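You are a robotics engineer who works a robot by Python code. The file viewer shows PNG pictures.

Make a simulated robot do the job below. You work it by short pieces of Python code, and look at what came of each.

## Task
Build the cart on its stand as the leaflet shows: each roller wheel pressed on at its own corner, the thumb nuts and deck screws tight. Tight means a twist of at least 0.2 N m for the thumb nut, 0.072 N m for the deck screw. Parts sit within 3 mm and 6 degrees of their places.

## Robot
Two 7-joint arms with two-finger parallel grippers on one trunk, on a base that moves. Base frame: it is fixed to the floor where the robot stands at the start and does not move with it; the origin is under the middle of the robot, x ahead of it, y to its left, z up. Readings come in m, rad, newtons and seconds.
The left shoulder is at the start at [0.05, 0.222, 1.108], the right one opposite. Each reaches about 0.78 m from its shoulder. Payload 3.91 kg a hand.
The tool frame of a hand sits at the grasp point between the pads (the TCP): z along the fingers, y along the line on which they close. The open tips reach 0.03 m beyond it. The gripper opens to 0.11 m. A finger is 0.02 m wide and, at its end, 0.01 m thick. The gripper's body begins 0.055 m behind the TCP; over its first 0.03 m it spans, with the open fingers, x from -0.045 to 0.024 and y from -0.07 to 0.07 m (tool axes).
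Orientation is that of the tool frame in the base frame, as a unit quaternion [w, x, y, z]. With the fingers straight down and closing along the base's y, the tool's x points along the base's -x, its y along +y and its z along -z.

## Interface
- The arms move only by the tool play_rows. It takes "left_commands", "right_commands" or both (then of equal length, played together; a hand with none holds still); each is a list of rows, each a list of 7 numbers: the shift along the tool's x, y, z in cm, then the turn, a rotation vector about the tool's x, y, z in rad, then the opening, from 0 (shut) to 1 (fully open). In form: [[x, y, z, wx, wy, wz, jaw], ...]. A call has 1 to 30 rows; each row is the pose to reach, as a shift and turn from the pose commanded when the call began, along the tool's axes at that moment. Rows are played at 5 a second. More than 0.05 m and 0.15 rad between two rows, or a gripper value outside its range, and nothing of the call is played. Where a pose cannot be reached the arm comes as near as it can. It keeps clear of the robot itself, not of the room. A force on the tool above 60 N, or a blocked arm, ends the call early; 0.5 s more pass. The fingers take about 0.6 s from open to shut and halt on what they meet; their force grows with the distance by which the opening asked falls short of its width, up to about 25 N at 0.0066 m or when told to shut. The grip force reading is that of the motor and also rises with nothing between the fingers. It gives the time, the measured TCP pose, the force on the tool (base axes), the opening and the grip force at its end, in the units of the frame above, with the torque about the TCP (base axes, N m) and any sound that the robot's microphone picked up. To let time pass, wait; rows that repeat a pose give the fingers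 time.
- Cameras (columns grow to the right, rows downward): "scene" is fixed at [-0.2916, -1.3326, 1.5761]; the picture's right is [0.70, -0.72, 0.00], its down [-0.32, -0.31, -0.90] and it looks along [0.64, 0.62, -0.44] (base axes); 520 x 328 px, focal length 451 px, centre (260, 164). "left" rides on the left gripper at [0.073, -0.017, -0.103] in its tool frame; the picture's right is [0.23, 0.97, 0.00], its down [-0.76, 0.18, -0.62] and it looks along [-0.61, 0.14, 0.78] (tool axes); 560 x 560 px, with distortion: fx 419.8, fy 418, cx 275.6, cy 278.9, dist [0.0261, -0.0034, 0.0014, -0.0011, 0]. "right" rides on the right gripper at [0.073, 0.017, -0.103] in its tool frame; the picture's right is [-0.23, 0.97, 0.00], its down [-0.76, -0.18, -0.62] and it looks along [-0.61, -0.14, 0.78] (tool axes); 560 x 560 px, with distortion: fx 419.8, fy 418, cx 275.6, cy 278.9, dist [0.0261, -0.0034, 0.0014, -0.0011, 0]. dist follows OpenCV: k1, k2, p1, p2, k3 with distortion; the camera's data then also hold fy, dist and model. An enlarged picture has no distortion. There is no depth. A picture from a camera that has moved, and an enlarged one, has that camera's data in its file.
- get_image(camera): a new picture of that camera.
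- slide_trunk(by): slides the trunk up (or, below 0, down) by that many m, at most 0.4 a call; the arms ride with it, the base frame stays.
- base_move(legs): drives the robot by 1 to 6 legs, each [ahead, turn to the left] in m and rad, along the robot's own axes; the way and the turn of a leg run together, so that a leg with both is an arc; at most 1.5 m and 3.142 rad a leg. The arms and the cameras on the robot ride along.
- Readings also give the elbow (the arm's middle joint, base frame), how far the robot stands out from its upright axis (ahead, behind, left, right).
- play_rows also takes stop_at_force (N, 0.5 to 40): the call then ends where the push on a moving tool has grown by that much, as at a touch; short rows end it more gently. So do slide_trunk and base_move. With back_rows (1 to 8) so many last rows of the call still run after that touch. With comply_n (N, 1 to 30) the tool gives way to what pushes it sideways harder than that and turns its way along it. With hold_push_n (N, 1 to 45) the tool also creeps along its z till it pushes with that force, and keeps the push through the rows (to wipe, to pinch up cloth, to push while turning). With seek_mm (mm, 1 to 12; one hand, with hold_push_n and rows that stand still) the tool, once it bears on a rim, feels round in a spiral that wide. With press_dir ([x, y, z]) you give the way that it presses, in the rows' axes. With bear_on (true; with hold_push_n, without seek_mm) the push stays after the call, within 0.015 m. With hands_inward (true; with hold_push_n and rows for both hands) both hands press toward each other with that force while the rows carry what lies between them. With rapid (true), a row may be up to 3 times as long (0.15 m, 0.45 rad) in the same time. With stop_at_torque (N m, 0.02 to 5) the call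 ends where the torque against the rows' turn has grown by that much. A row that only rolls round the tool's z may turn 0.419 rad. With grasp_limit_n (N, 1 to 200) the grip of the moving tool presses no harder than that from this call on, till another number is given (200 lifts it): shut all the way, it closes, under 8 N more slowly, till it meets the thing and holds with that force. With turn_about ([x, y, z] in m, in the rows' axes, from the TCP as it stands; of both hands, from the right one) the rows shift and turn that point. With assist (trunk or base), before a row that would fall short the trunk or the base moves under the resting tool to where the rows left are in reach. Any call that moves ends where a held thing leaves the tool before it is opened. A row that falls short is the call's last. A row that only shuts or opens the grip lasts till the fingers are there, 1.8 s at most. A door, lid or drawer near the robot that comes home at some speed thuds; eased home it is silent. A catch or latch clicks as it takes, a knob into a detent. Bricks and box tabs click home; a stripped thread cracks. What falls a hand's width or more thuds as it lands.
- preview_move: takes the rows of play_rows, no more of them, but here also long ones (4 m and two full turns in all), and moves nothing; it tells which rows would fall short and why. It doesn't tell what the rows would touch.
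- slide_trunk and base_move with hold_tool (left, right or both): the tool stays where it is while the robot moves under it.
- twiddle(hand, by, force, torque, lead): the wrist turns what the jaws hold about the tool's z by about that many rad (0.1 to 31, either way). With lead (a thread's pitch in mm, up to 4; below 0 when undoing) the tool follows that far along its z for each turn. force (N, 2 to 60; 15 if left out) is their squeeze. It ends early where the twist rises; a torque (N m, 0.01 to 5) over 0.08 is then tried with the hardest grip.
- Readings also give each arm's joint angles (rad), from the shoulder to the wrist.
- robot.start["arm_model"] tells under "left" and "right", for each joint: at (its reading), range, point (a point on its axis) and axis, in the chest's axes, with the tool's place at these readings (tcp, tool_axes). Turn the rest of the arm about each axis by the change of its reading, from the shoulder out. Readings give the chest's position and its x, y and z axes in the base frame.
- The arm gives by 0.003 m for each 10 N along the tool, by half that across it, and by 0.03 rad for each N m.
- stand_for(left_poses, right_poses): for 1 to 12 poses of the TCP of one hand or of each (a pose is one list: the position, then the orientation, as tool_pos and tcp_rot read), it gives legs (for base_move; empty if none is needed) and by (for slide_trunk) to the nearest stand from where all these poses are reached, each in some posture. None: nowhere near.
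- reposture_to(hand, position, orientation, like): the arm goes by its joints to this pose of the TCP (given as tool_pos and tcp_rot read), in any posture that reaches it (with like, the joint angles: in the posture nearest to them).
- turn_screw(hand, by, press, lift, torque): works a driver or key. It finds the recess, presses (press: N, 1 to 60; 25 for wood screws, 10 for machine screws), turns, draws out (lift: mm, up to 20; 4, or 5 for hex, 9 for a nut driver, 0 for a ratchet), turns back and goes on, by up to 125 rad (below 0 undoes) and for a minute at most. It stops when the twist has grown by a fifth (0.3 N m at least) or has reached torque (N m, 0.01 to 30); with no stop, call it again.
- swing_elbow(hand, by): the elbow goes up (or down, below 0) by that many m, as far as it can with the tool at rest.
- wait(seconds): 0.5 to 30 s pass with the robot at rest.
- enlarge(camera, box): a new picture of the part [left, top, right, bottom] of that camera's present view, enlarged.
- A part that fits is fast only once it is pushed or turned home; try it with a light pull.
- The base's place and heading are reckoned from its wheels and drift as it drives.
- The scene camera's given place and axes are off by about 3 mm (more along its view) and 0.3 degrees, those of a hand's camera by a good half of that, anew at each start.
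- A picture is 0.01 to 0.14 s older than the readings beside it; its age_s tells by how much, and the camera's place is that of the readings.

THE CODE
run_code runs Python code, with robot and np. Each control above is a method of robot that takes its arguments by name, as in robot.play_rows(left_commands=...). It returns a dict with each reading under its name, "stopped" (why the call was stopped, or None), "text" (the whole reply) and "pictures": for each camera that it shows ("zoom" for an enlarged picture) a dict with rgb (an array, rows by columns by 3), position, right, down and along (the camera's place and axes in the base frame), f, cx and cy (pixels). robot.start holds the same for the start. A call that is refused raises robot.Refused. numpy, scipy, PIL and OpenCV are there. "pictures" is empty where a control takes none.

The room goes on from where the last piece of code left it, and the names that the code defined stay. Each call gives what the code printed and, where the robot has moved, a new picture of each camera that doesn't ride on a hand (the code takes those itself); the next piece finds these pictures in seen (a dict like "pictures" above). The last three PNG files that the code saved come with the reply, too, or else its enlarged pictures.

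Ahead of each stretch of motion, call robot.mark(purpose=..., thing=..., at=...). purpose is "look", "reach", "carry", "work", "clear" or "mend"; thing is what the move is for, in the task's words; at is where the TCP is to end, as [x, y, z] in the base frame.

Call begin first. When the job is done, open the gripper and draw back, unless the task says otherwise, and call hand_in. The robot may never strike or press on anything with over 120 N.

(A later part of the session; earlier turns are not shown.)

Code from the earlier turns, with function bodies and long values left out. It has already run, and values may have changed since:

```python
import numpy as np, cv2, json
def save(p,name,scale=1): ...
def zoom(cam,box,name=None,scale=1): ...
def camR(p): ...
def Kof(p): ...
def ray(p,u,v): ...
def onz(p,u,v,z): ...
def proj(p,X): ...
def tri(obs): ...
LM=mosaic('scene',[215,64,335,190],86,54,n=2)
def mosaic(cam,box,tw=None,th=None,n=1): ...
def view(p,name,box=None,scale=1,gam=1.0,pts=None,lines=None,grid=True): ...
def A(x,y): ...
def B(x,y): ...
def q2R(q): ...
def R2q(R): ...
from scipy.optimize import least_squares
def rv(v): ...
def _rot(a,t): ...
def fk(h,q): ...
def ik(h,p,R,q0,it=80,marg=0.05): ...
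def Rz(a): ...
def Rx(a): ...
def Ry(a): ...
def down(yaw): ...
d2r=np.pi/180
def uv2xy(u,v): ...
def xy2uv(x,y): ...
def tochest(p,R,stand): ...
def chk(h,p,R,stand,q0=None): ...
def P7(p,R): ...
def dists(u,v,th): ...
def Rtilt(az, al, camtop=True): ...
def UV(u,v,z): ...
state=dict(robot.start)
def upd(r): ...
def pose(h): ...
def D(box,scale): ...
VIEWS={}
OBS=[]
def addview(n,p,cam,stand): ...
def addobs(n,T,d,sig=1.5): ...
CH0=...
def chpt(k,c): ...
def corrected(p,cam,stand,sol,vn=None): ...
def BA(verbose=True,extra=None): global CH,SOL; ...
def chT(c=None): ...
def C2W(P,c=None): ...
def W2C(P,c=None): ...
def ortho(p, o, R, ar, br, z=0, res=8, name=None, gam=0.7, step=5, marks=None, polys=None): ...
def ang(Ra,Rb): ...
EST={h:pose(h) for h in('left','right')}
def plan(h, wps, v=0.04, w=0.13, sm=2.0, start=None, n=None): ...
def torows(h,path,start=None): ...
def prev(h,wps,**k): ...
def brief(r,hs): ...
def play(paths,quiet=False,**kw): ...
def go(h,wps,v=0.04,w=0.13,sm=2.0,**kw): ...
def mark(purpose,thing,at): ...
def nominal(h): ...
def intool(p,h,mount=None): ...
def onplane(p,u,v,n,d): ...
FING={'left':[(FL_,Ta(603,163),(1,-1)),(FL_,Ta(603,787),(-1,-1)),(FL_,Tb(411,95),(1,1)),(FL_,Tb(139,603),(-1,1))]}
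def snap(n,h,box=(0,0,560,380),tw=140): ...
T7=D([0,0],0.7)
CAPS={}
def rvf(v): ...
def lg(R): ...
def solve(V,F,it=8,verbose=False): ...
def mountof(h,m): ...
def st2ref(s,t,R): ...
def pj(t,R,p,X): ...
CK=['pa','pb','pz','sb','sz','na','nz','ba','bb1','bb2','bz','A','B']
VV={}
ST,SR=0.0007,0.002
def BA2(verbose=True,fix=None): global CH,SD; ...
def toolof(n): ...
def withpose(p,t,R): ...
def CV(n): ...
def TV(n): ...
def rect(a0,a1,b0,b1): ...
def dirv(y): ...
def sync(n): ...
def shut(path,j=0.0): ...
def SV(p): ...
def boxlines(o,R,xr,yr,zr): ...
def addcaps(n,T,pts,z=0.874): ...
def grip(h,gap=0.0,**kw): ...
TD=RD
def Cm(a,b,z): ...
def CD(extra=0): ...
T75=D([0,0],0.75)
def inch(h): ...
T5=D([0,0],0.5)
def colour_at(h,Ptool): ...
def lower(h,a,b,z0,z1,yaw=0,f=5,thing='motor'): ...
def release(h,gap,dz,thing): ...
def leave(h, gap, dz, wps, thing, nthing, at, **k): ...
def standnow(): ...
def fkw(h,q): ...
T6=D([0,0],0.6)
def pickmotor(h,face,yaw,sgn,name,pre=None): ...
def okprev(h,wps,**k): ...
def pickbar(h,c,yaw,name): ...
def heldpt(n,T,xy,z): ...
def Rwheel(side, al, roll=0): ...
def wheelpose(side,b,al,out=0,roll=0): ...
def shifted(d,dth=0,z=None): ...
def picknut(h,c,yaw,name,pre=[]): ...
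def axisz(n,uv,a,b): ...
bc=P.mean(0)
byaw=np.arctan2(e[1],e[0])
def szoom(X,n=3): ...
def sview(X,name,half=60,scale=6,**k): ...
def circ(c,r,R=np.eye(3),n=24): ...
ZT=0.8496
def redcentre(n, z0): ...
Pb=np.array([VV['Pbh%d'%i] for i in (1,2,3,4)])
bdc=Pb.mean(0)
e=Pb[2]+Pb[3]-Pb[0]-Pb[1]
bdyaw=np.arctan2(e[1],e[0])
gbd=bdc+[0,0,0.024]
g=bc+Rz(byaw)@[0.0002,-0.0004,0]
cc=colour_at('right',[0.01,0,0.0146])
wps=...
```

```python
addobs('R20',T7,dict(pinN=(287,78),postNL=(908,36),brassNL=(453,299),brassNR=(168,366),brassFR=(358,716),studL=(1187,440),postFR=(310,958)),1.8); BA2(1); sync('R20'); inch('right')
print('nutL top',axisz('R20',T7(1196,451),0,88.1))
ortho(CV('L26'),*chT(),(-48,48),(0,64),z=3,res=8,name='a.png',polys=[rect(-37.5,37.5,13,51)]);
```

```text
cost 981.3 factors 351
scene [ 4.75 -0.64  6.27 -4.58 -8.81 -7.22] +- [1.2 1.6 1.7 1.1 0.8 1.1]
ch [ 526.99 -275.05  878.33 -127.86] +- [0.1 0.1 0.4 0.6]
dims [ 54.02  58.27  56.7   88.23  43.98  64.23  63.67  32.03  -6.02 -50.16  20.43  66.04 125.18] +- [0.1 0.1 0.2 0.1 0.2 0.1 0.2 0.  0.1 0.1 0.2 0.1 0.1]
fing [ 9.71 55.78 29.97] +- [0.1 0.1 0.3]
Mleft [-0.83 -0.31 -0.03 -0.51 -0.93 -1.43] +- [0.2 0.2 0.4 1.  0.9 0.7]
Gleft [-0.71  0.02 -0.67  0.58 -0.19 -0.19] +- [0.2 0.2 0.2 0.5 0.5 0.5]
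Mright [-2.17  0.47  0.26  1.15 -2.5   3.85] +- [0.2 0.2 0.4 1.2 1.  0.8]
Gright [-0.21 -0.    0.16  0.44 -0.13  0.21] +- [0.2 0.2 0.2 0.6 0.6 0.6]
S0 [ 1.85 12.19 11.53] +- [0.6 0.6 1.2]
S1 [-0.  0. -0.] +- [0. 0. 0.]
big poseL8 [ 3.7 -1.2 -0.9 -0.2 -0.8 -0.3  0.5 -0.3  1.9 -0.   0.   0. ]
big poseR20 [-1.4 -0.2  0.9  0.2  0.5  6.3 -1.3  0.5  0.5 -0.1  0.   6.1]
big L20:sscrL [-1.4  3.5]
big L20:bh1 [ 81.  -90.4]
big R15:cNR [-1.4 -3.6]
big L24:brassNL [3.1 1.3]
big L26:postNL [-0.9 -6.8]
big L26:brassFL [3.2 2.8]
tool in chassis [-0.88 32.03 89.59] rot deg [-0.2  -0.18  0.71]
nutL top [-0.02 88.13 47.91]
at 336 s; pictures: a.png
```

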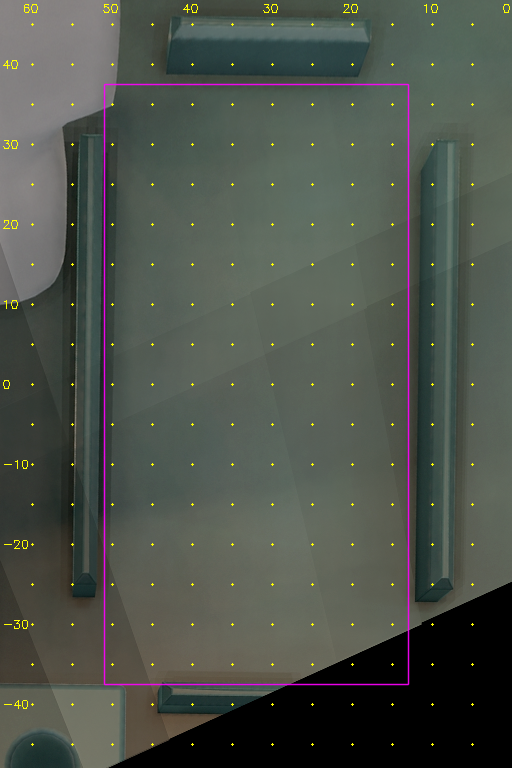

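```python
import inspect
OBS[:]=[o for o in OBS if not(o[0]=='L20' and o[1]=='bh1')]
for n in VIEWS: VIEWS[n]['ep']=0
for n,e in dict(R15=1,R16=1,R17=2,L23=2,L24=2,L25=3,L26=3,R20=4).items(): VIEWS[n]['ep']=e
EP=4
def BA2(verbose=True):
    global CH,SD
    F=[]; V={}
    def var(k,x0): V[k]=VV.get(k,np.array(x0,float))
    var('scene',np.zeros(6)); F.append((lambda m:m/np.array([.004,.004,.008,.006,.006,.006]),['scene'],0,'pr'))
    var('ch',0); var('dims',0); var('fing',0)
    F.append((lambda f:(f-[0.0097,0.0553,0.030])/[.0004,.0003,.0003],['fing'],0,'pr'))
    for h in('left','right'):
        var('M'+h,np.zeros(6)); var('G'+h,np.zeros(6))
        F.append((lambda m,g:np.r_[(m-g)/np.array([.0015]*3+[.003]*3),g/np.array([.001]*3+[.002]*3)],['M'+h,'G'+h],0,'pr'))
        for p,uv,(sx,sy) in FING[h]:
            F.append((lambda m,f,h=h,p=p,uv=uv,sx=sx,sy=sy:(pj(*mountof(h,m),p,f*[sx,sy,1])-uv)/3,['M'+h,'fing'],1,'fing'+h))
    cnt={}; used={o[0] for o in OBS}
    for n,k,_,_ in OBS: cnt.setdefault(k,set()).add(n)
    for e in range(EP+1):
        var('E%d'%e,VV.get('E%d'%(e-1),np.zeros(3)))
        if e==0: F.append((lambda x:x/1e-6,['E0'],0,'pr'))
        else: F.append((lambda x,y:(x-y)/np.array([.001,.001,.012]),['E%d'%e,'E%d'%(e-1)],0,'pr'))
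    for n,v in VIEWS.items():
        v.setdefault('ep',EP)
        if v['cam']=='scene' or n not in used: continue
        h=v['cam']; s='S%s'%v['stand']
        if s not in V:
            var(s,np.zeros(3)); F.append((lambda x,sg=(1e-6 if v['stand']==1 else 0.02):x/sg,[s],0,'pr'))
        var('T'+n,np.zeros(6)); t0,R0_=v['tool']; tp=np.array(v['p']['position']); Rp_=camR(v['p'])
        def f(e,g,h=h,t0=t0,R0_=R0_,tp=tp,Rp_=Rp_):
            t=t0+e[:3]; R=rvf(e[3:])@R0_; tm,Rm=mountof(h,g)
            return np.r_[e[:3]/ST,e[3:]/SR,(t+R@tm-tp)/ST,lg(R@Rm@Rp_.T)/SR]
        F.append((f,['T'+n,'G'+h],1,'pose'+n))
    for n,k,uv,sig in OBS:
        if n not in VIEWS: continue
        v=VIEWS[n]; p=v['p']; isch=chpt(k,CH0) is not None; onch=k.startswith('@')
        if onch:
            if len(cnt[k])<2: continue
            if 'P'+k not in V: var('P'+k,W2C(tri([(CV(n2),*u2) for n2,k2,u2,_ in OBS if k2==k and n2 in VIEWS])[0]))
            pv=['ch','E%d'%v['ep'],'P'+k]; X=lambda c,e,P:rvf([0,0,c[3]+e[2]])@P+c[:3]+np.array([e[0],e[1],0])
        elif not isch:
            if len(cnt[k])<2: continue
            if 'P'+k not in V: var('P'+k,tri([(CV(n2),*u2) for n2,k2,u2,_ in OBS if k2==k and n2 in VIEWS])[0])
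            pv=['P'+k]; X=lambda P:P
        else:
            pv=['ch','E%d'%v['ep'],'dims']; X=lambda c,e,d,k=k:rvf([0,0,c[3]+e[2]])@chpt(k,dict(zip(CK,d)))+c[:3]+np.array([e[0],e[1],0])
        if v['cam']=='scene':
            t0=np.array(p['position']); R0_=camR(p)
            F.append((lambda m,*a,t0=t0,R0_=R0_,p=p,uv=uv,sig=sig,X=X:(pj(t0+R0_@m[:3],R0_@rvf(m[3:]),p,X(*a))-uv)/sig,['scene']+pv,1,n+':'+k))
        else:
            h=v['cam']; t0,R0_=v['tool']
            def f(e,m,s,*a,h=h,t0=t0,R0_=R0_,p=p,uv=uv,sig=sig,X=X):
                t,R=st2ref(s,t0+e[:3],rvf(e[3:])@R0_); tm,Rm=mountof(h,m); return (pj(t+R@tm,R@Rm,p,X(*a))-uv)/sig
            F.append((f,['T'+n,'M'+h,'S%s'%v['stand']]+pv,1,n+':'+k))
    SD,cost=solve(V,F); VV.update(V)
    CH=chep(EP)
    if verbose:
        print('cost',round(cost,1),'factors',len(F))
        for k in V:
            if k[0] in 'MGSE' or k in('scene','ch','dims','fing'): print(k,np.round(V[k]*1000,2),'+-',np.round(SD[k]*1000,1))
    for f,vs,rob,tag in F:
        if verbose or tag.startswith((list(VIEWS)[-1]+':','pose'+list(VIEWS)[-1])):
            r=f(*[V[k] for k in vs])
            if np.abs(r).max()>3: print('big',tag,np.round(r,1))
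def chep(e):
    c=dict(zip(['x','y','z','yaw'],VV['ch']+np.array([VV['E%d'%e][0],VV['E%d'%e][1],0,VV['E%d'%e][2]]))); c.update(zip(CK,VV['dims'])); return c
for k in [k for k in VV if k[0]=='T' and k[1:] not in {o[0] for o in OBS}]: del VV[k]
BA2(1); sync('R20'); inch('right')
ortho(CV('L26'),*chT(chep(3)),(-48,48),(0,64),z=3,res=8,name='a.png',polys=[rect(-37.5,37.5,13,51)]);
```

```text
cost 395.6 factors 341
scene [ 5.21 -0.1   6.38 -4.25 -9.12 -7.4 ] +- [1.2 1.6 1.7 1.1 0.8 1.1]
ch [ 527.02 -275.07  878.25 -127.24] +- [0.2 0.1 0.5 0.7]
dims [ 54.11  58.17  56.67  88.24  43.89  64.25  63.72  32.05  -6.01 -50.12  20.44  66.07 125.12] +- [0.1 0.1 0.2 0.1 0.2 0.1 0.2 0.  0.1 0.1 0.2 0.1 0.1]
fing [ 9.7  55.73 29.97] +- [0.1 0.1 0.3]
Mleft [-0.86 -0.19  0.07 -0.56 -1.55 -1.04] +- [0.2 0.2 0.4 1.  1.  0.7]
Gleft [-0.72  0.14 -0.56  0.51 -0.25 -0.46] +- [0.2 0.2 0.2 0.6 0.6 0.6]
Mright [-2.18  0.62  0.44  0.39 -3.59  4.92] +- [0.2 0.2 0.4 1.2 1.1 0.8]
Gright [-0.31  0.03  0.22  0.48 -0.08  0.07] +- [0.2 0.2 0.2 0.7 0.7 0.7]
E0 [-0.  0.  0.] +- [0. 0. 0.]
E1 [ 0.72 -0.22 -4.76] +- [0.3 0.2 1.7]
E2 [-0.63  0.17 -4.2 ] +- [0.3 0.3 1.7]
E3 [  0.51  -0.08 -16.77] +- [0.4 0.4 2.3]
E4 [  0.41  -0.36 -17.52] +- [0.5 0.5 1.9]
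S0 [ 2.05 12.51 12.63] +- [0.6 0.6 1.2]
S1 [-0.  0. -0.] +- [0. 0. 0.]
tool in chassis [-1.06 32.04 89.67] rot deg [-0.16 -0.2   0.98]
at 336 s; pictures: a.png
```

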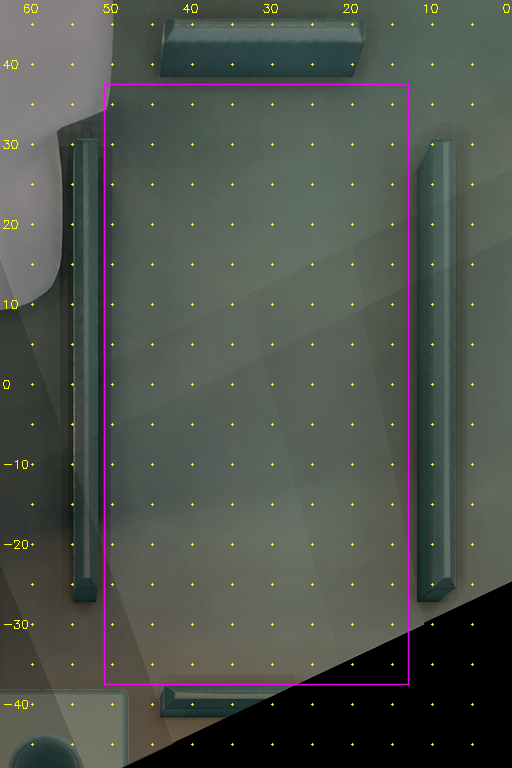

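```python
r=lower('right',-0.8,32.0,76,46,f=5,thing='battery')
p=snap('R21','right'); view(p,'a.png',gam=0.7,scale=0.5)
```

```text
right err mm [-0.8 -0.8  5.3] mrad [0.3 4.  2.6]
STOPPED stopped in row 10 (right hand): the force on the tool changed by as much as was asked; the commanded pose now lies on the row's line, as far along as the tool got
t=338.8 right pos [0.5305, -0.2445, 0.9296] gap 0.0386 grip 15.0 F [0.7, 0.4, 0.7] T [-0.02, -0.02, -0.01] q [1.18, 0.18, -1.58, 1.78, -1.96, 1.58, -1.7]
  >> right joints allow a turn about the tool's z of: [4.887, -1.396] | stopped in row 10 (right hand): the force on the tool changed by as much as was asked; the commanded pose now lies on the row's line, as far along as the tool got
tool in chassis [-1.43 31.05 51.35] rot deg [-0.02  0.23  0.15]
R21 mount [  71.4   18.1 -102.8] [-1.9  0.5  0.8]
at 339 s; pictures: scene, a.png
```

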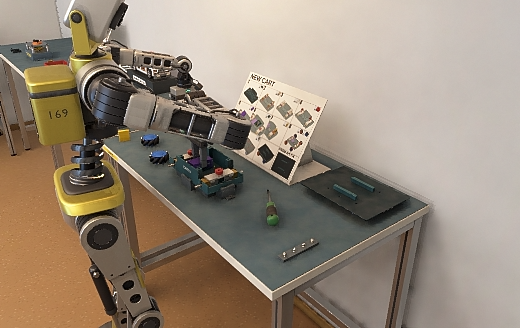

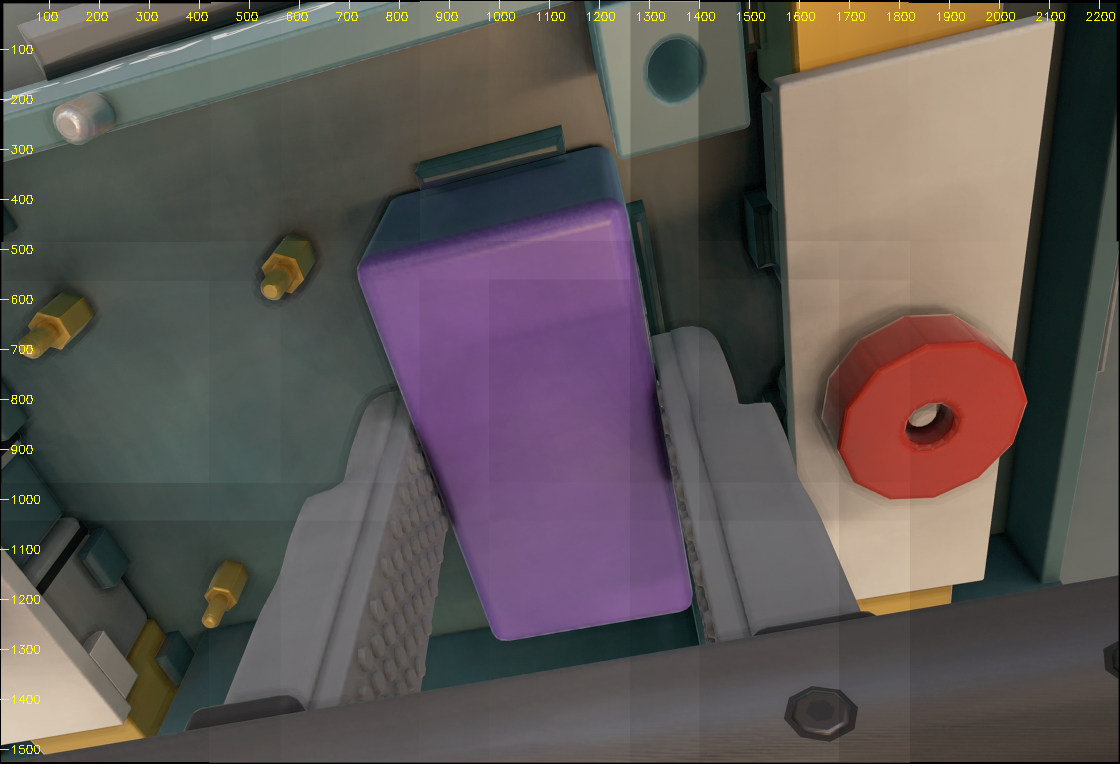

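```python
addobs('R21',T5,dict(pinN=(70,123),postNL=(676,69),brassNL=(270,292),brassFR=(210,621),studL=(921,415)),2.4); BA2(0); sync('R21'); inch('right')
q=SV(LM); a_=VV['PleafL']; b_=VV['PleafR']; e=(a_-b_); e[2]=0; e/=np.linalg.norm(e)
tr=onplane(q,681,216,e,e@b_); tl=onplane(q,217,45,e,e@a_)
print([np.round(W2C(x)*1000).tolist() for x in (a_,b_,tl,tr)],tl,tr)
q=CV('L0')
for k,xy in dict(blue1=(477,237),blue2=(1025,574),or1=(706,931)).items(): print(k,onz(q,*xy,0.8785))
print(np.array([VV['P'+k] for k in CAPS if 'P'+k in VV]))
```

```text
tool in chassis [-0.75 31.93 50.83] rot deg [-0.02  0.18  0.18]
[[202.0, 229.0, -24.0], [199.0, -192.0, -25.0], [352.0, 228.0, 236.0], [350.0, -193.0, 236.0]] [ 0.9087 -0.1008  1.1146] [ 0.8455 -0.5168  1.1143]
blue1 [ 0.5022 -0.0412  0.8785]
blue2 [0.5633 0.1141 0.8785]
or1 [0.7245 0.0385 0.8785]
[[ 0.7009  0.0186  0.8769]
 [ 0.719   0.0078  0.877 ]
 [ 0.74    0.0112  0.877 ]
 [ 0.6941  0.0384  0.8757]
 [ 0.7011  0.0578  0.8763]
 [ 0.5116 -0.011   0.8761]
 [ 0.5286 -0.0237  0.8765]
 [ 0.4844 -0.0657  0.8763]
 [ 0.5044 -0.0718  0.8764]
 [ 0.533   0.1111  0.877 ]
 [ 0.5384  0.1315  0.8774]
 [ 0.5561  0.1441  0.8769]
 [ 0.5776  0.1422  0.8758]
 [ 0.5417  0.0923  0.8759]
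 [ 0.5612  0.0832  0.8763]
 [ 0.5817  0.0888  0.8761]
 [ 0.594   0.1056  0.8763]
 [ 0.7526  0.026   0.8792]
 [ 0.7513  0.0461  0.8809]
 [ 0.5238 -0.0624  0.8751]]
at 339 s; pictures: none, as the robot has not moved
```

```python
park=np.array([0.50,-0.63,1.03])
pre=release('right',0.046,0.075,'battery'); play({'right':pre},quiet=True)
mark('clear','battery',park)
r=go('right',[(EST['right'][0]+[0,0,0.08],None,None,0.035),(np.array([0.51,-0.36,1.03]),down(-0.5)),(park,down(-97*d2r),0.09)])
addobs('L29',T6,dict(bh3=(539,258),bh1=(909,339),bh4=(508,492),bh2=(829,552)),2); BA2(0); sync('L29')
Pb=np.array([VV['Pbh%d'%i] for i in (1,2,3,4)]); bdc=Pb.mean(0); e=Pb[2]+Pb[3]-Pb[0]-Pb[1]; bdyaw=np.arctan2(e[1],e[0]); print(Pb,bdc,bdyaw/d2r,np.linalg.norm(e)/2)
ortho(CV('L29'),bdc,Rz(bdyaw),(-45,45),(-35,35),res=8,name='a.png',marks=[(sa*32.05,sb*22.05,2.3) for sa in(-1,1) for sb in(-1,1)]);
```

```text
right err mm [ 0.1  0.2 -1.1] mrad [ 4.5  4.  -3.8]
t=343.5 right pos [0.5001, -0.6298, 1.0289] gap 0.0897 grip 0.1 F [0.6, 0.2, -0.1] T [0.02, 0.0, 0.0] q [1.22, 1.2, -1.2, 1.83, -1.68, 1.65, -1.14]
  >> right joints allow a turn about the tool's z of: [4.014, -1.745]
[[0.7282 0.1306 0.8636]
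 [0.7338 0.1743 0.8635]
 [0.792  0.1225 0.8637]
 [0.7976 0.1666 0.863 ]] [0.7629 0.1485 0.8634] -7.090066446851355 0.06428677250067666
at 343 s; pictures: scene, a.png
```

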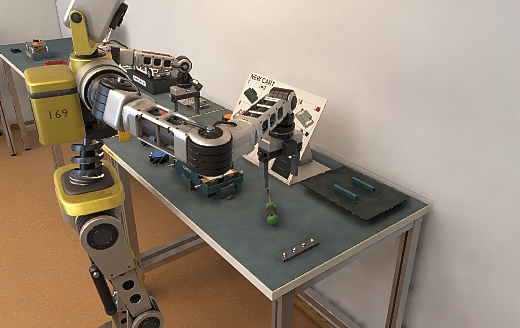

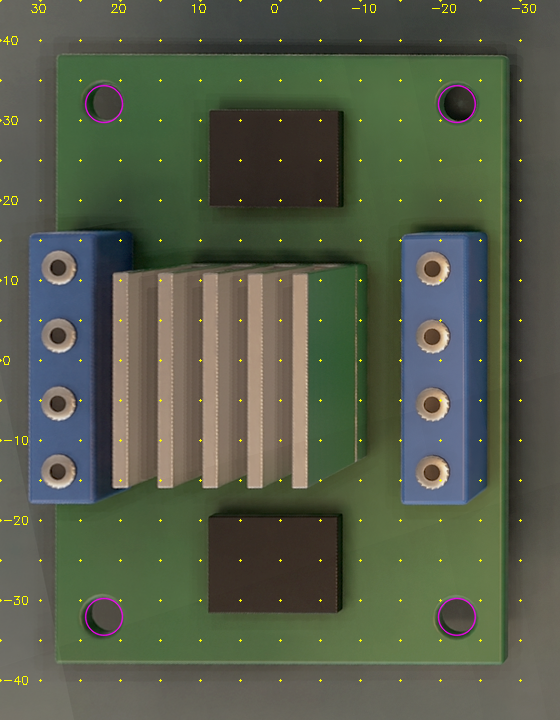

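```python
g=bdc+[0,0,0.0235]; mark('reach','board',g)
go('left',[(g+[0,0,0.025],down(bdyaw+np.pi/2),None,0.02),(g,None,None,0.02)],quiet=True)
cc=colour_at('left',[0.017,0.028,0.0235]); print(cc)
if cc[1]>1.15*cc[0] and cc[1]>1.2*cc[2]:
    grip('left',0,grasp_limit_n=12)
    snap('L30','left',(100,40,460,340),140); ortho(TV('L30'),np.zeros(3),TD,(-35,35),(-45,45),z=-23.5,res=6,name='b.png',marks=[(sa*22.05,sb*32.05,2.3) for sa in(-1,1) for sb in(-1,1)])
    if 0.072<state['left_finger_gap']<0.079:
        p0=EST['left'][0]
        wps=[(p0+[0,0,0.06],None,None,0.03),(np.r_[p0[:2]+[-0.06,-0.07],0.99],None),(Cm(0,0,120),CD(np.pi/2)),(Cm(0,-28,112),None),(Cm(0,-28,76),None,None,0.02)]
        if okprev('left',wps):
            mark('carry','board',Cm(0,-28,39.5)); r=go('left',wps)
            p=snap('L31','left'); view(p,'c.png',gam=0.7,scale=0.7)
```

```text
[63.2041 89.4694 46.3061]
left err mm [-2.2 -0.2 -1.2] mrad [-1.5 -1.3 -5.1]
t=346.0 left pos [0.7607, 0.1483, 0.8857] gap 0.0754 grip 12.3 F [0.1, 0.1, -0.1] T [-0.01, -0.03, -0.01] q [1.03, 1.2, -1.36, 1.32, -1.69, 1.23, -1.27]
  >> left joints allow a turn about the tool's z of: [1.745, -4.189]
L30 mount [  70.3  -19.5 -104.6] [ 0.2  0.9 -1.2]
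19 rows: every row is in reach
left err mm [-2.6  0.4 -0.3] mrad [-2.4  5.8 -0.4]
t=350.3 left pos [0.5206, -0.3029, 0.954] gap 0.0754 grip 12.2 F [0.9, -0.2, 0.3] T [0.0, -0.03, -0.01] q [1.18, 0.21, -1.48, 1.82, -1.94, 1.66, 0.17]
  >> left joints allow a turn about the tool's z of: [3.142, -2.967]
L31 mount [  71.6  -18.1 -103.6] [ 1.1  0.  -3.1]
at 350 s; pictures: scene, b.png, c.png
```

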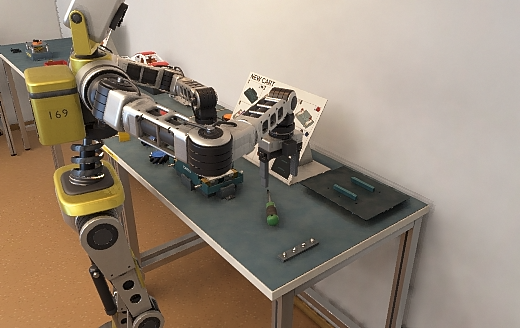

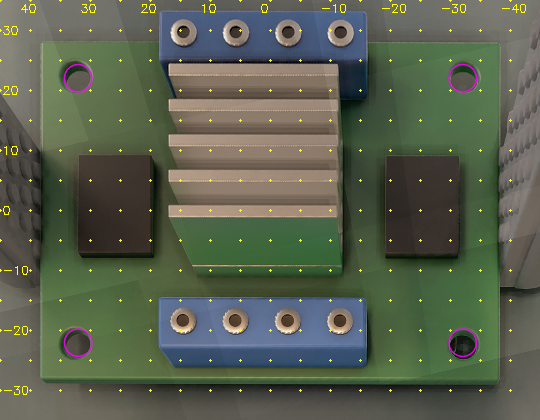

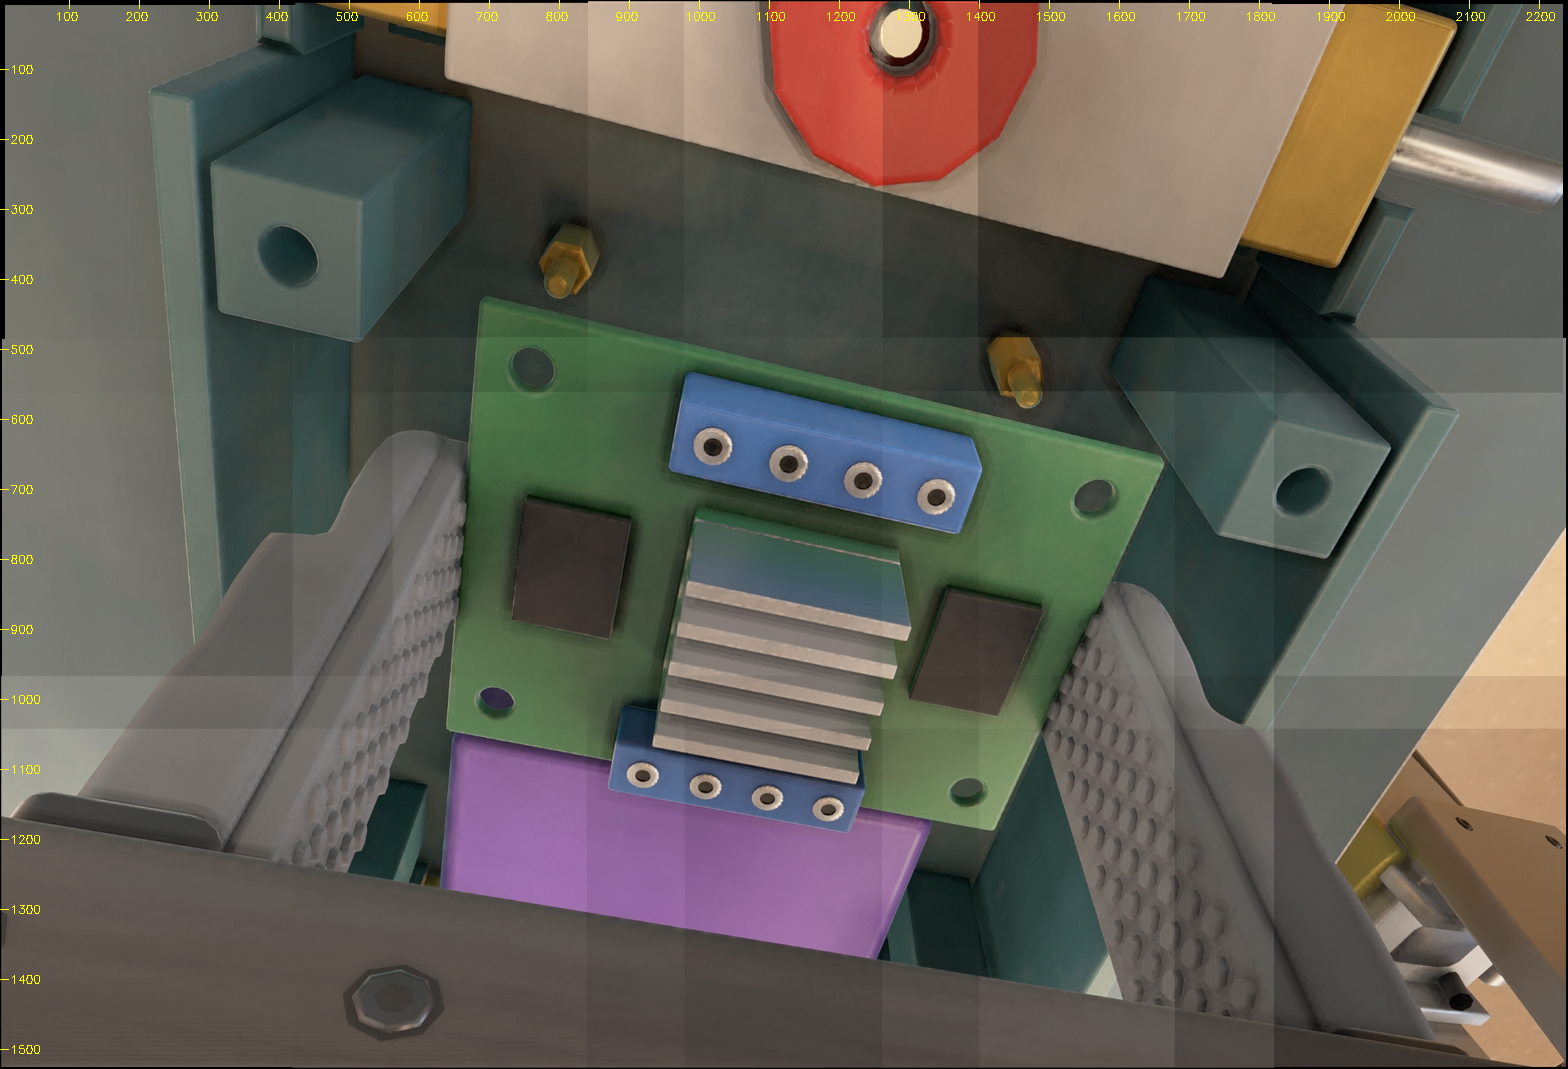

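```python
addobs('L31',T7,dict(postFR=(288,256),postNR=(1304,491),brassFR=(558,286),brassNR=(1028,397),studR=(901,34)),1.8); BA2(0); sync('L31'); inch('left')
def fitheld(n,model,uvs,t0,R0_,st=0.003,sr=0.03,sig=1.5):
    q=TV(n); model=np.array(model,float); uvs=np.array(uvs,float); st=np.ones(3)*st; sr=np.ones(3)*sr
    def res(x): return np.r_[((proj(q,model@(rvf(x[3:])@R0_).T+t0+x[:3])-uvs)/sig).ravel(),x[:3]/st,x[3:]/sr]
    s=least_squares(res,np.zeros(6),x_scale=0.001); sd=np.sqrt(np.diag(np.linalg.inv(s.jac.T@s.jac)))
    print('held t',np.round((t0+s.x[:3])*1000,2),'+-',np.round(sd[:3]*1000,2),'rot deg',np.round(s.x[3:]/d2r,2),'+-',np.round(sd[3:]/d2r,2),'rms px',np.round(np.sqrt(np.mean(s.fun[:-6]**2))*sig,2))
    return t0+s.x[:3],rvf(s.x[3:])@R0_
hm=np.array([(22.07,-32.05,0),(22.07,32.05,0),(-22.07,-32.05,0),(-22.07,32.05,0)])/1000
tb,Rb=fitheld('L31',hm,[T7(532,369),T7(1093,499),T7(495,702),T7(966,792)],np.array([0,0,0.0235]),np.eye(3),sr=0.01)
```

```text
tool in chassis [ -1.51 -27.96  75.13] rot deg [ 0.05  0.38 90.01]
held t [ 0.56 -0.12 22.76] +- [0.13 0.07 0.24] rot deg [-0.15 -0.26  0.2 ] +- [0.31 0.29 0.14] rms px 0.19
at 350 s; pictures: none, as the robot has not moved
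```

```python
def toolfor(P,Rt,tb,Rb): R=Rt@Rb.T; return P-R@tb,R
Rb2=Rz(0.2*d2r)
w1=toolfor(Cm(0,-28.07,42),CD(np.pi/2),tb,Rb2); w2=toolfor(Cm(0,-28.07,12.5),CD(np.pi/2),tb,Rb2)
mark('carry','board',w2[0])
r=go('left',[w1,w2],v=0.005,sm=1,stop_at_force=4); inch('left')
p=snap('L32','left'); view(p,'c.png',gam=0.7,scale=0.6)
```

```text
left err mm [1.  0.7 8.6] mrad [ 4.1 -1.7 -1.4]
STOPPED stopped in row 8 (left hand): the force on the tool changed by as much as was asked; the commanded pose now lies on the row's line, as far along as the tool got
t=352.4 left pos [0.524, -0.302, 0.9223] gap 0.0754 grip 12.3 F [-1.0, 1.6, -0.3] T [0.05, -0.01, 0.01] q [1.14, 0.2, -1.53, 1.77, -2.0, 1.61, 0.14]
  >> left joints allow a turn about the tool's z of: [3.142, -3.142] | stopped in row 8 (left hand): the force on the tool changed by as much as was asked; the commanded pose now lies on the row's line, as far along as the tool got
tool in chassis [  0.75 -26.64  43.9 ] rot deg [ 0.15 -0.24 90.12]
L32 mount [  71.9  -17.5 -105.2] [ 1.3 -0.2 -0.5]
at 352 s; pictures: scene, c.png
```

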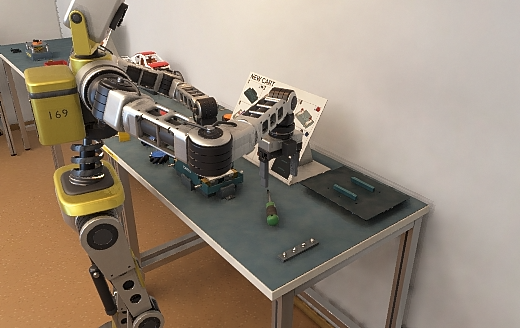

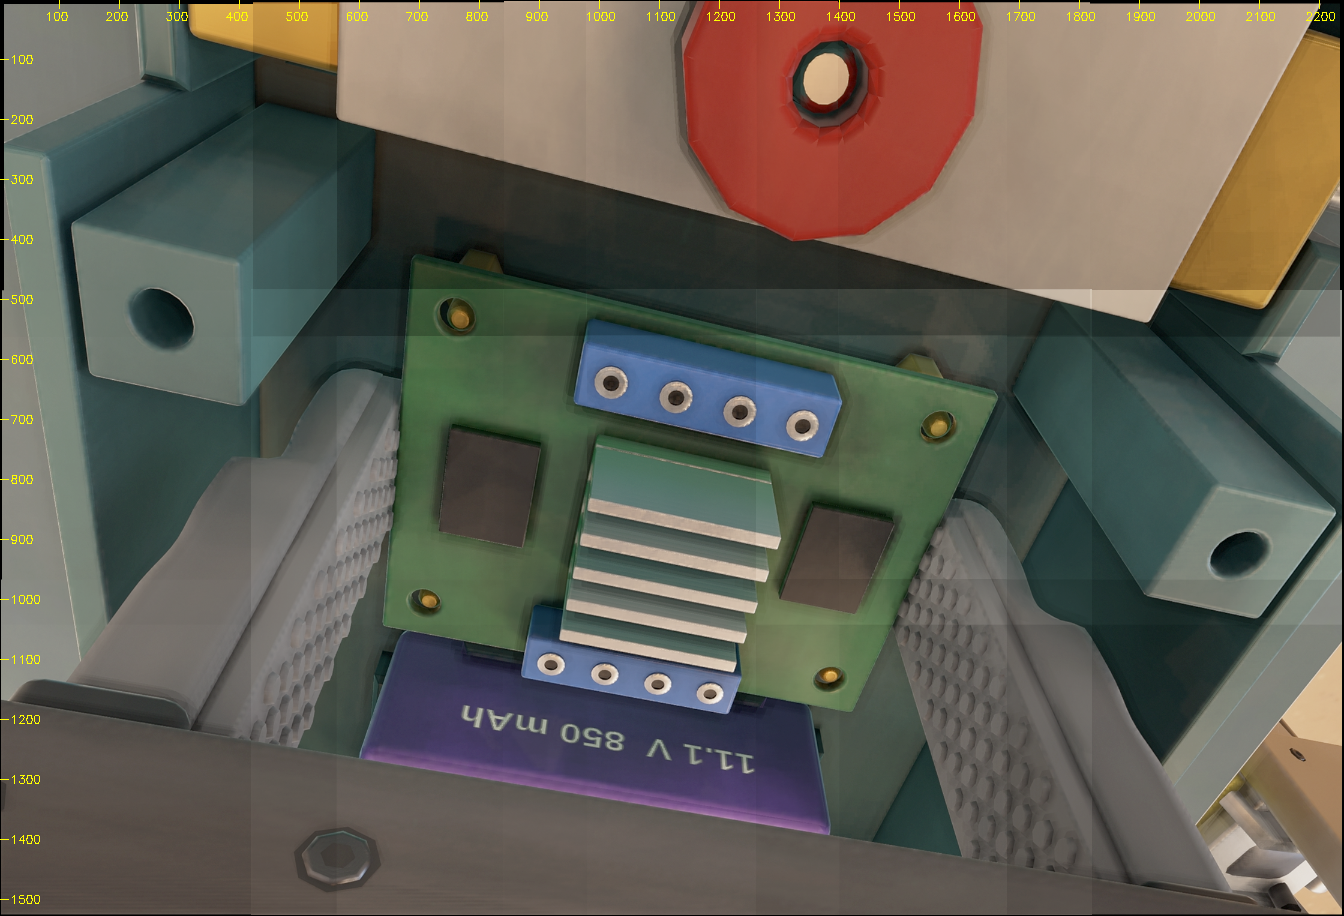

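```python
addobs('L32',T6,dict(postFR=(161,319),postNR=(1240,554),studR=(826,79),brassFR=(460,318),brassNR=(939,428),brassFL=(429,601),brassNL=(830,677)),2); BA2(0); sync('L32'); inch('left')
tb,Rb=fitheld('L32',hm,[T6(455,316),T6(937,427),T6(424,602),T6(828,678)],np.array([0,0,0.0228]),np.eye(3),sr=0.02)
t,R=EST['left']; print('board in chassis',W2C(t+R@tb)*1000,lg(chT()[1].T@R@Rb@CD(np.pi/2).T@chT()[1])/d2r)
ortho(CV('L32'),*chT(),(-42,42),(-60,4),z=20.6,res=11,name='a.png',marks=[(sa*32.05,b_,1.7) for sa in(-1,1) for b_ in(-6.01,-50.12)],gam=0.55);
```

```text
tool in chassis [  0.45 -27.87  44.06] rot deg [ 0.12 -0.17 90.07]
held t [ 0.7  -0.17 22.6 ] +- [0.13 0.07 0.24] rot deg [-0.01 -0.19  0.15] +- [0.35 0.33 0.15] rms px 0.26
board in chassis [  0.6361 -28.4922  21.4554] [ 0.3741 -0.0192 -0.0841]
at 352 s; pictures: a.png
```

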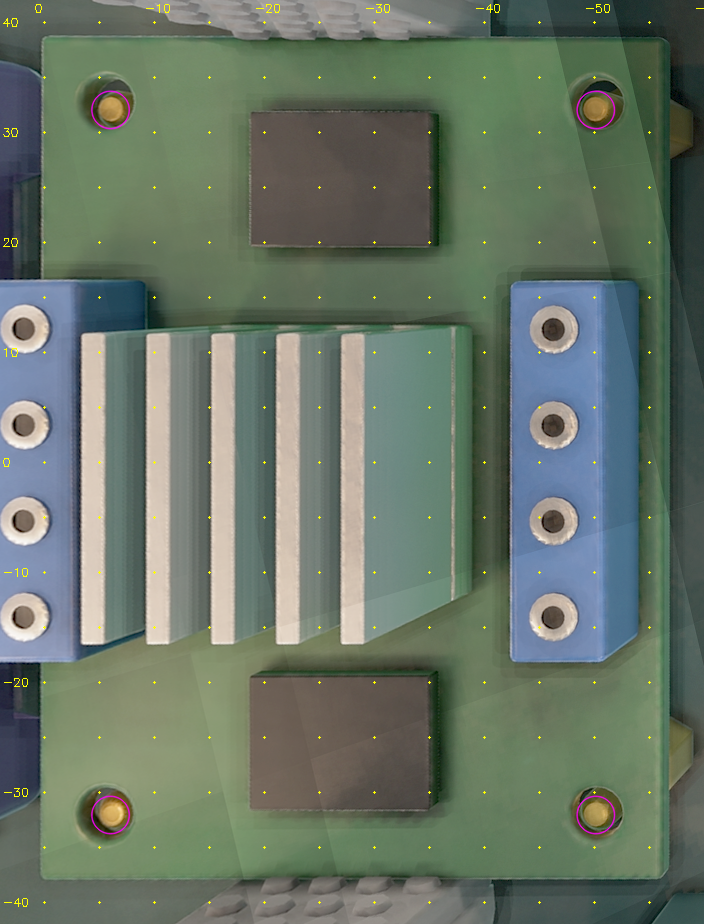

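```python
t,R=EST['left']; d=chT()[1]@np.array([-0.6,0.4,0])/1000
r=go('left',[(t+d,R),(t+d+[0,0,-0.009],R)],v=0.002,sm=1,stop_at_force=7); inch('left')
p=snap('L33','left'); view(p,'c.png',gam=0.6,scale=0.6)
```

```text
left err mm [-0.4 -1.   1.5] mrad [-1.7 -0.5 -2.5]
t=354.0 left pos [0.5228, -0.3034, 0.915] gap 0.0754 grip 12.1 F [0.3, 0.1, 2.2] T [-0.03, -0.03, 0.03] q [1.13, 0.21, -1.54, 1.76, -2.01, 1.59, 0.14]
  >> left joints allow a turn about the tool's z of: [3.142, -3.142]
tool in chassis [ -0.15 -27.47  35.06] rot deg [ 0.12 -0.17 90.07]
L33 mount [  69.6  -18.7 -105.5] [-0.3  0.8 -2.1]
at 354 s; pictures: scene, c.png
```

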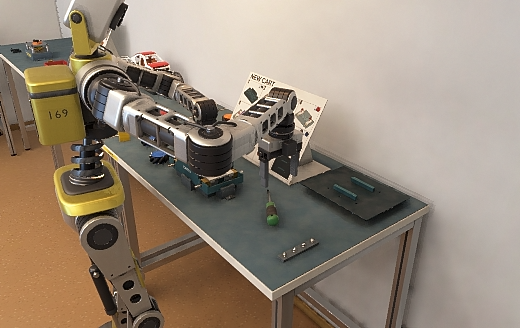

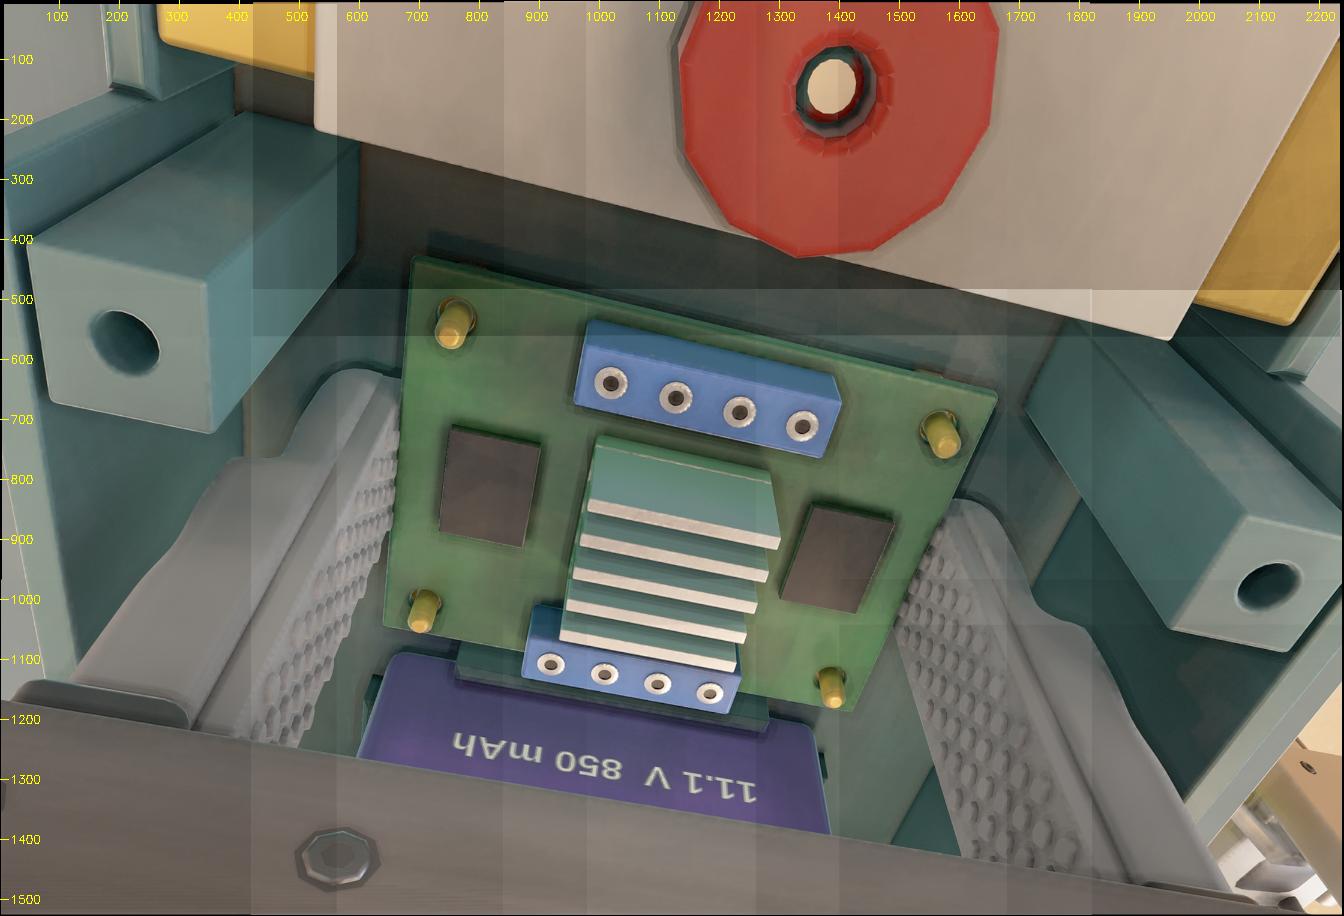

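```python
addobs('L33',T6,dict(postFR=(124,343),postNR=(1269,587),studR=(832,86),brassFR=(450,339),brassNR=(946,448),brassFL=(419,625),brassNL=(835,701)),2); BA2(0); sync('L33'); inch('left')
t,R=EST['left']; print('board in chassis',W2C(t+R@tb)*1000)
# brass shoulder: hex top centre in earlier views
print('shoulder',axisz('L6',T75(1605,131),-32.05,-6.01),axisz('R20',T7(464,284),-32.05,-6.01))
ys=[tri([(CV('L0'),*a),(CV('S0'),*B(*b_))]) for a,b_ in [((1427,372),(68,428)),((1338,478),(201,405)),((1451,439),(46,296)),((1353,545),(185,276))]]
for y_ in ys: print(y_)
q=CV('L0'); print([onz(q,*xy,ys[2][0][2]) for xy in [(1482,460),(1383,566)]])
ortho(CV('R16'),*chT(chep(1)),(-32,32),(-130,-95),z=2.5,res=10,name='a.png')
```

```text
tool in chassis [  0.1  -27.61  37.31] rot deg [ 0.01 -0.1  89.95]
board in chassis [  0.2898 -28.2751  14.7156]
shoulder [-32.48  -5.99  11.41] [-31.93  -5.92  13.52]
(array([0.488 , 0.213 , 0.8502]), [0.12, 0.12])
(array([0.5248, 0.1992, 0.8507]), [0.36, 0.36])
(array([0.4879, 0.2132, 0.8929]), [0.57, 0.57])
(array([0.5246, 0.1985, 0.8926]), [0.02, 0.02])
[array([0.4921, 0.2232, 0.8929]), array([0.5286, 0.2087, 0.8929])]
at 354 s; pictures: a.png
```

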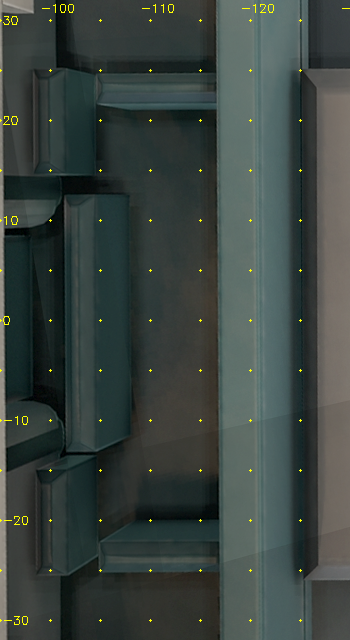

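```python
sc=np.array([0.5083,0.2110,0.8928]); syaw=68.6*d2r   # direction of the eyes
gs=sc+0.0028*dirv(syaw)+[0,0,0.012]
wps=[(Cm(15,30,125),CD(np.pi/2+0.45),0.07),([0.58,-0.02,1.0],down(2.9),0.056),([0.55,0.15,0.985],down(3.9)),(gs+[0.003,0,0.065],down(syaw+np.pi)),(gs+[0,0,0.045],None,None,0.02)]
if okprev('left',[(EST['left'][0]+[0,0,0.08],None)]+wps+[(gs,None)]):
    r=leave('left',0.084,0.08,wps,'board','sensor',gs)
    p=snap('L34','left'); view(p,'a.png',gam=0.75,scale=0.5)
    ortho(CV('L34'),sc,Rz(syaw),(-20,25),(-30,30),res=8,name='b.png',polys=[rect(-5.75,5.75,-20,20)])
```

```text
29 rows: every row is in reach
left err mm [-3.3 -0.5 -3.7] mrad [ 1.1 -1.7  3.7]
t=360.6 left pos [0.506, 0.2131, 0.9461] gap 0.056 grip 0.0 F [-0.3, -0.2, -0.6] T [0.0, 0.0, -0.02] q [0.96, 2.09, -1.62, 2.26, -1.72, 0.93, 1.71]
  >> left joints allow a turn about the tool's z of: [4.712, -1.222]
L34 mount [  74.   -15.2 -105.3] [ 0.4  1.4 -0. ]
at 361 s; pictures: scene, a.png, b.png
```

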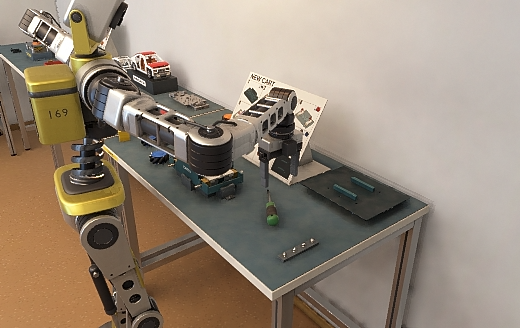

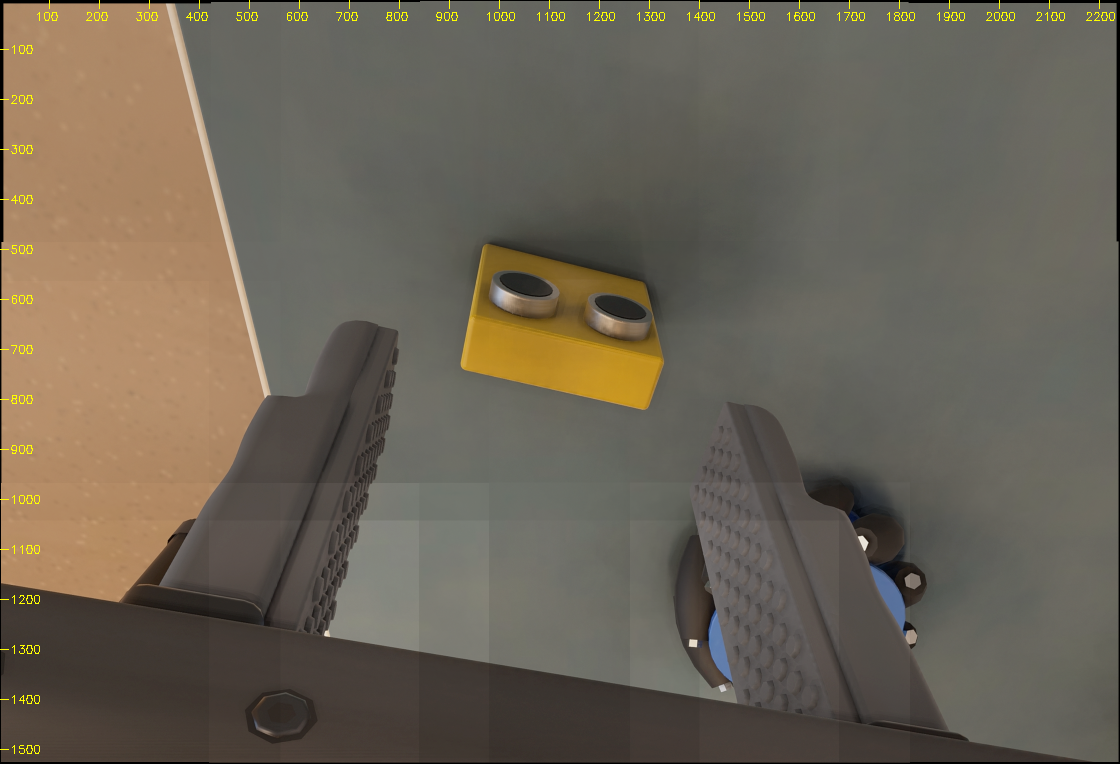

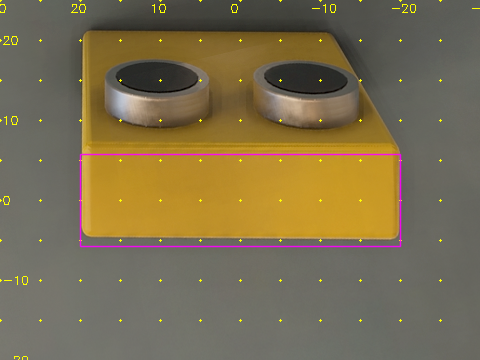

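```python
sync('L34'); sc=sc+0.00115*dirv(syaw); syaw-=0.55*d2r
gs=sc+0.003*dirv(syaw)+[0,0,0.012]; mark('reach','sensor',gs)
go('left',[(gs+[0,0,0.027],down(syaw+np.pi),None,0.02),(gs,None,None,0.02)],quiet=True)
cc=colour_at('left',[-0.003,0,0.012]); print(cc)
if cc[0]>2.5*cc[2]:
    grip('left',0,grasp_limit_n=15)
    snap('L35','left',(140,60,420,340),140); ortho(TV('L35'),np.zeros(3),TD,(-30,18),(-28,28),z=-12,res=8,name='b.png',polys=[rect(-2.9,8.9,-20,20)])
    if 0.036<state['left_finger_gap']<0.043:
        p0=EST['left'][0]
        wps=[(p0+[0.003,0,0.06],None,None,0.03),([0.555,0.14,0.99],down(3.9)),([0.585,-0.03,1.015],down(3.0)),(Cm(0,-95,135),CD(np.pi/2+0.15)),(Cm(0,-118,122),CD(np.pi/2)),(Cm(0,-118,92),None,None,0.02)]
        if okprev('left',wps):
            mark('carry','sensor',Cm(0,-118,57)); r=go('left',wps)
            p=snap('L36','left'); view(p,'c.png',gam=0.7,scale=0.7)
```

```text
[183.7143 128.3061  24.1633]
left err mm [-0.3 -0.7  2.5] mrad [ 0.6 -4.4 -3.9]
t=362.8 left pos [0.5095, 0.2142, 0.9073] gap 0.0393 grip 13.3 F [-0.3, 0.7, 0.4] T [-0.01, -0.02, -0.01] q [0.93, 1.99, -1.72, 2.18, -1.82, 0.82, 1.76]
  >> left joints allow a turn about the tool's z of: [4.712, -1.222]
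L35 mount [  74.4  -17.1 -103.2] [ 2.  -0.5 -1.3]
28 rows: every row is in reach
left err mm [-1.   0.4  2.7] mrad [ 2.6 -3.  -3.1]
t=368.9 left pos [0.5094, -0.3916, 0.9731] gap 0.0392 grip 12.7 F [0.4, 0.6, 0.2] T [0.01, 0.01, 0.01] q [1.32, -0.09, -1.56, 1.48, -1.82, 1.59, 0.16]
  >> left joints allow a turn about the tool's z of: [3.142, -2.967]
L36 mount [  72.1  -19.  -105. ] [2.3 1.7 0.4]
at 369 s; pictures: scene, b.png, c.png
```

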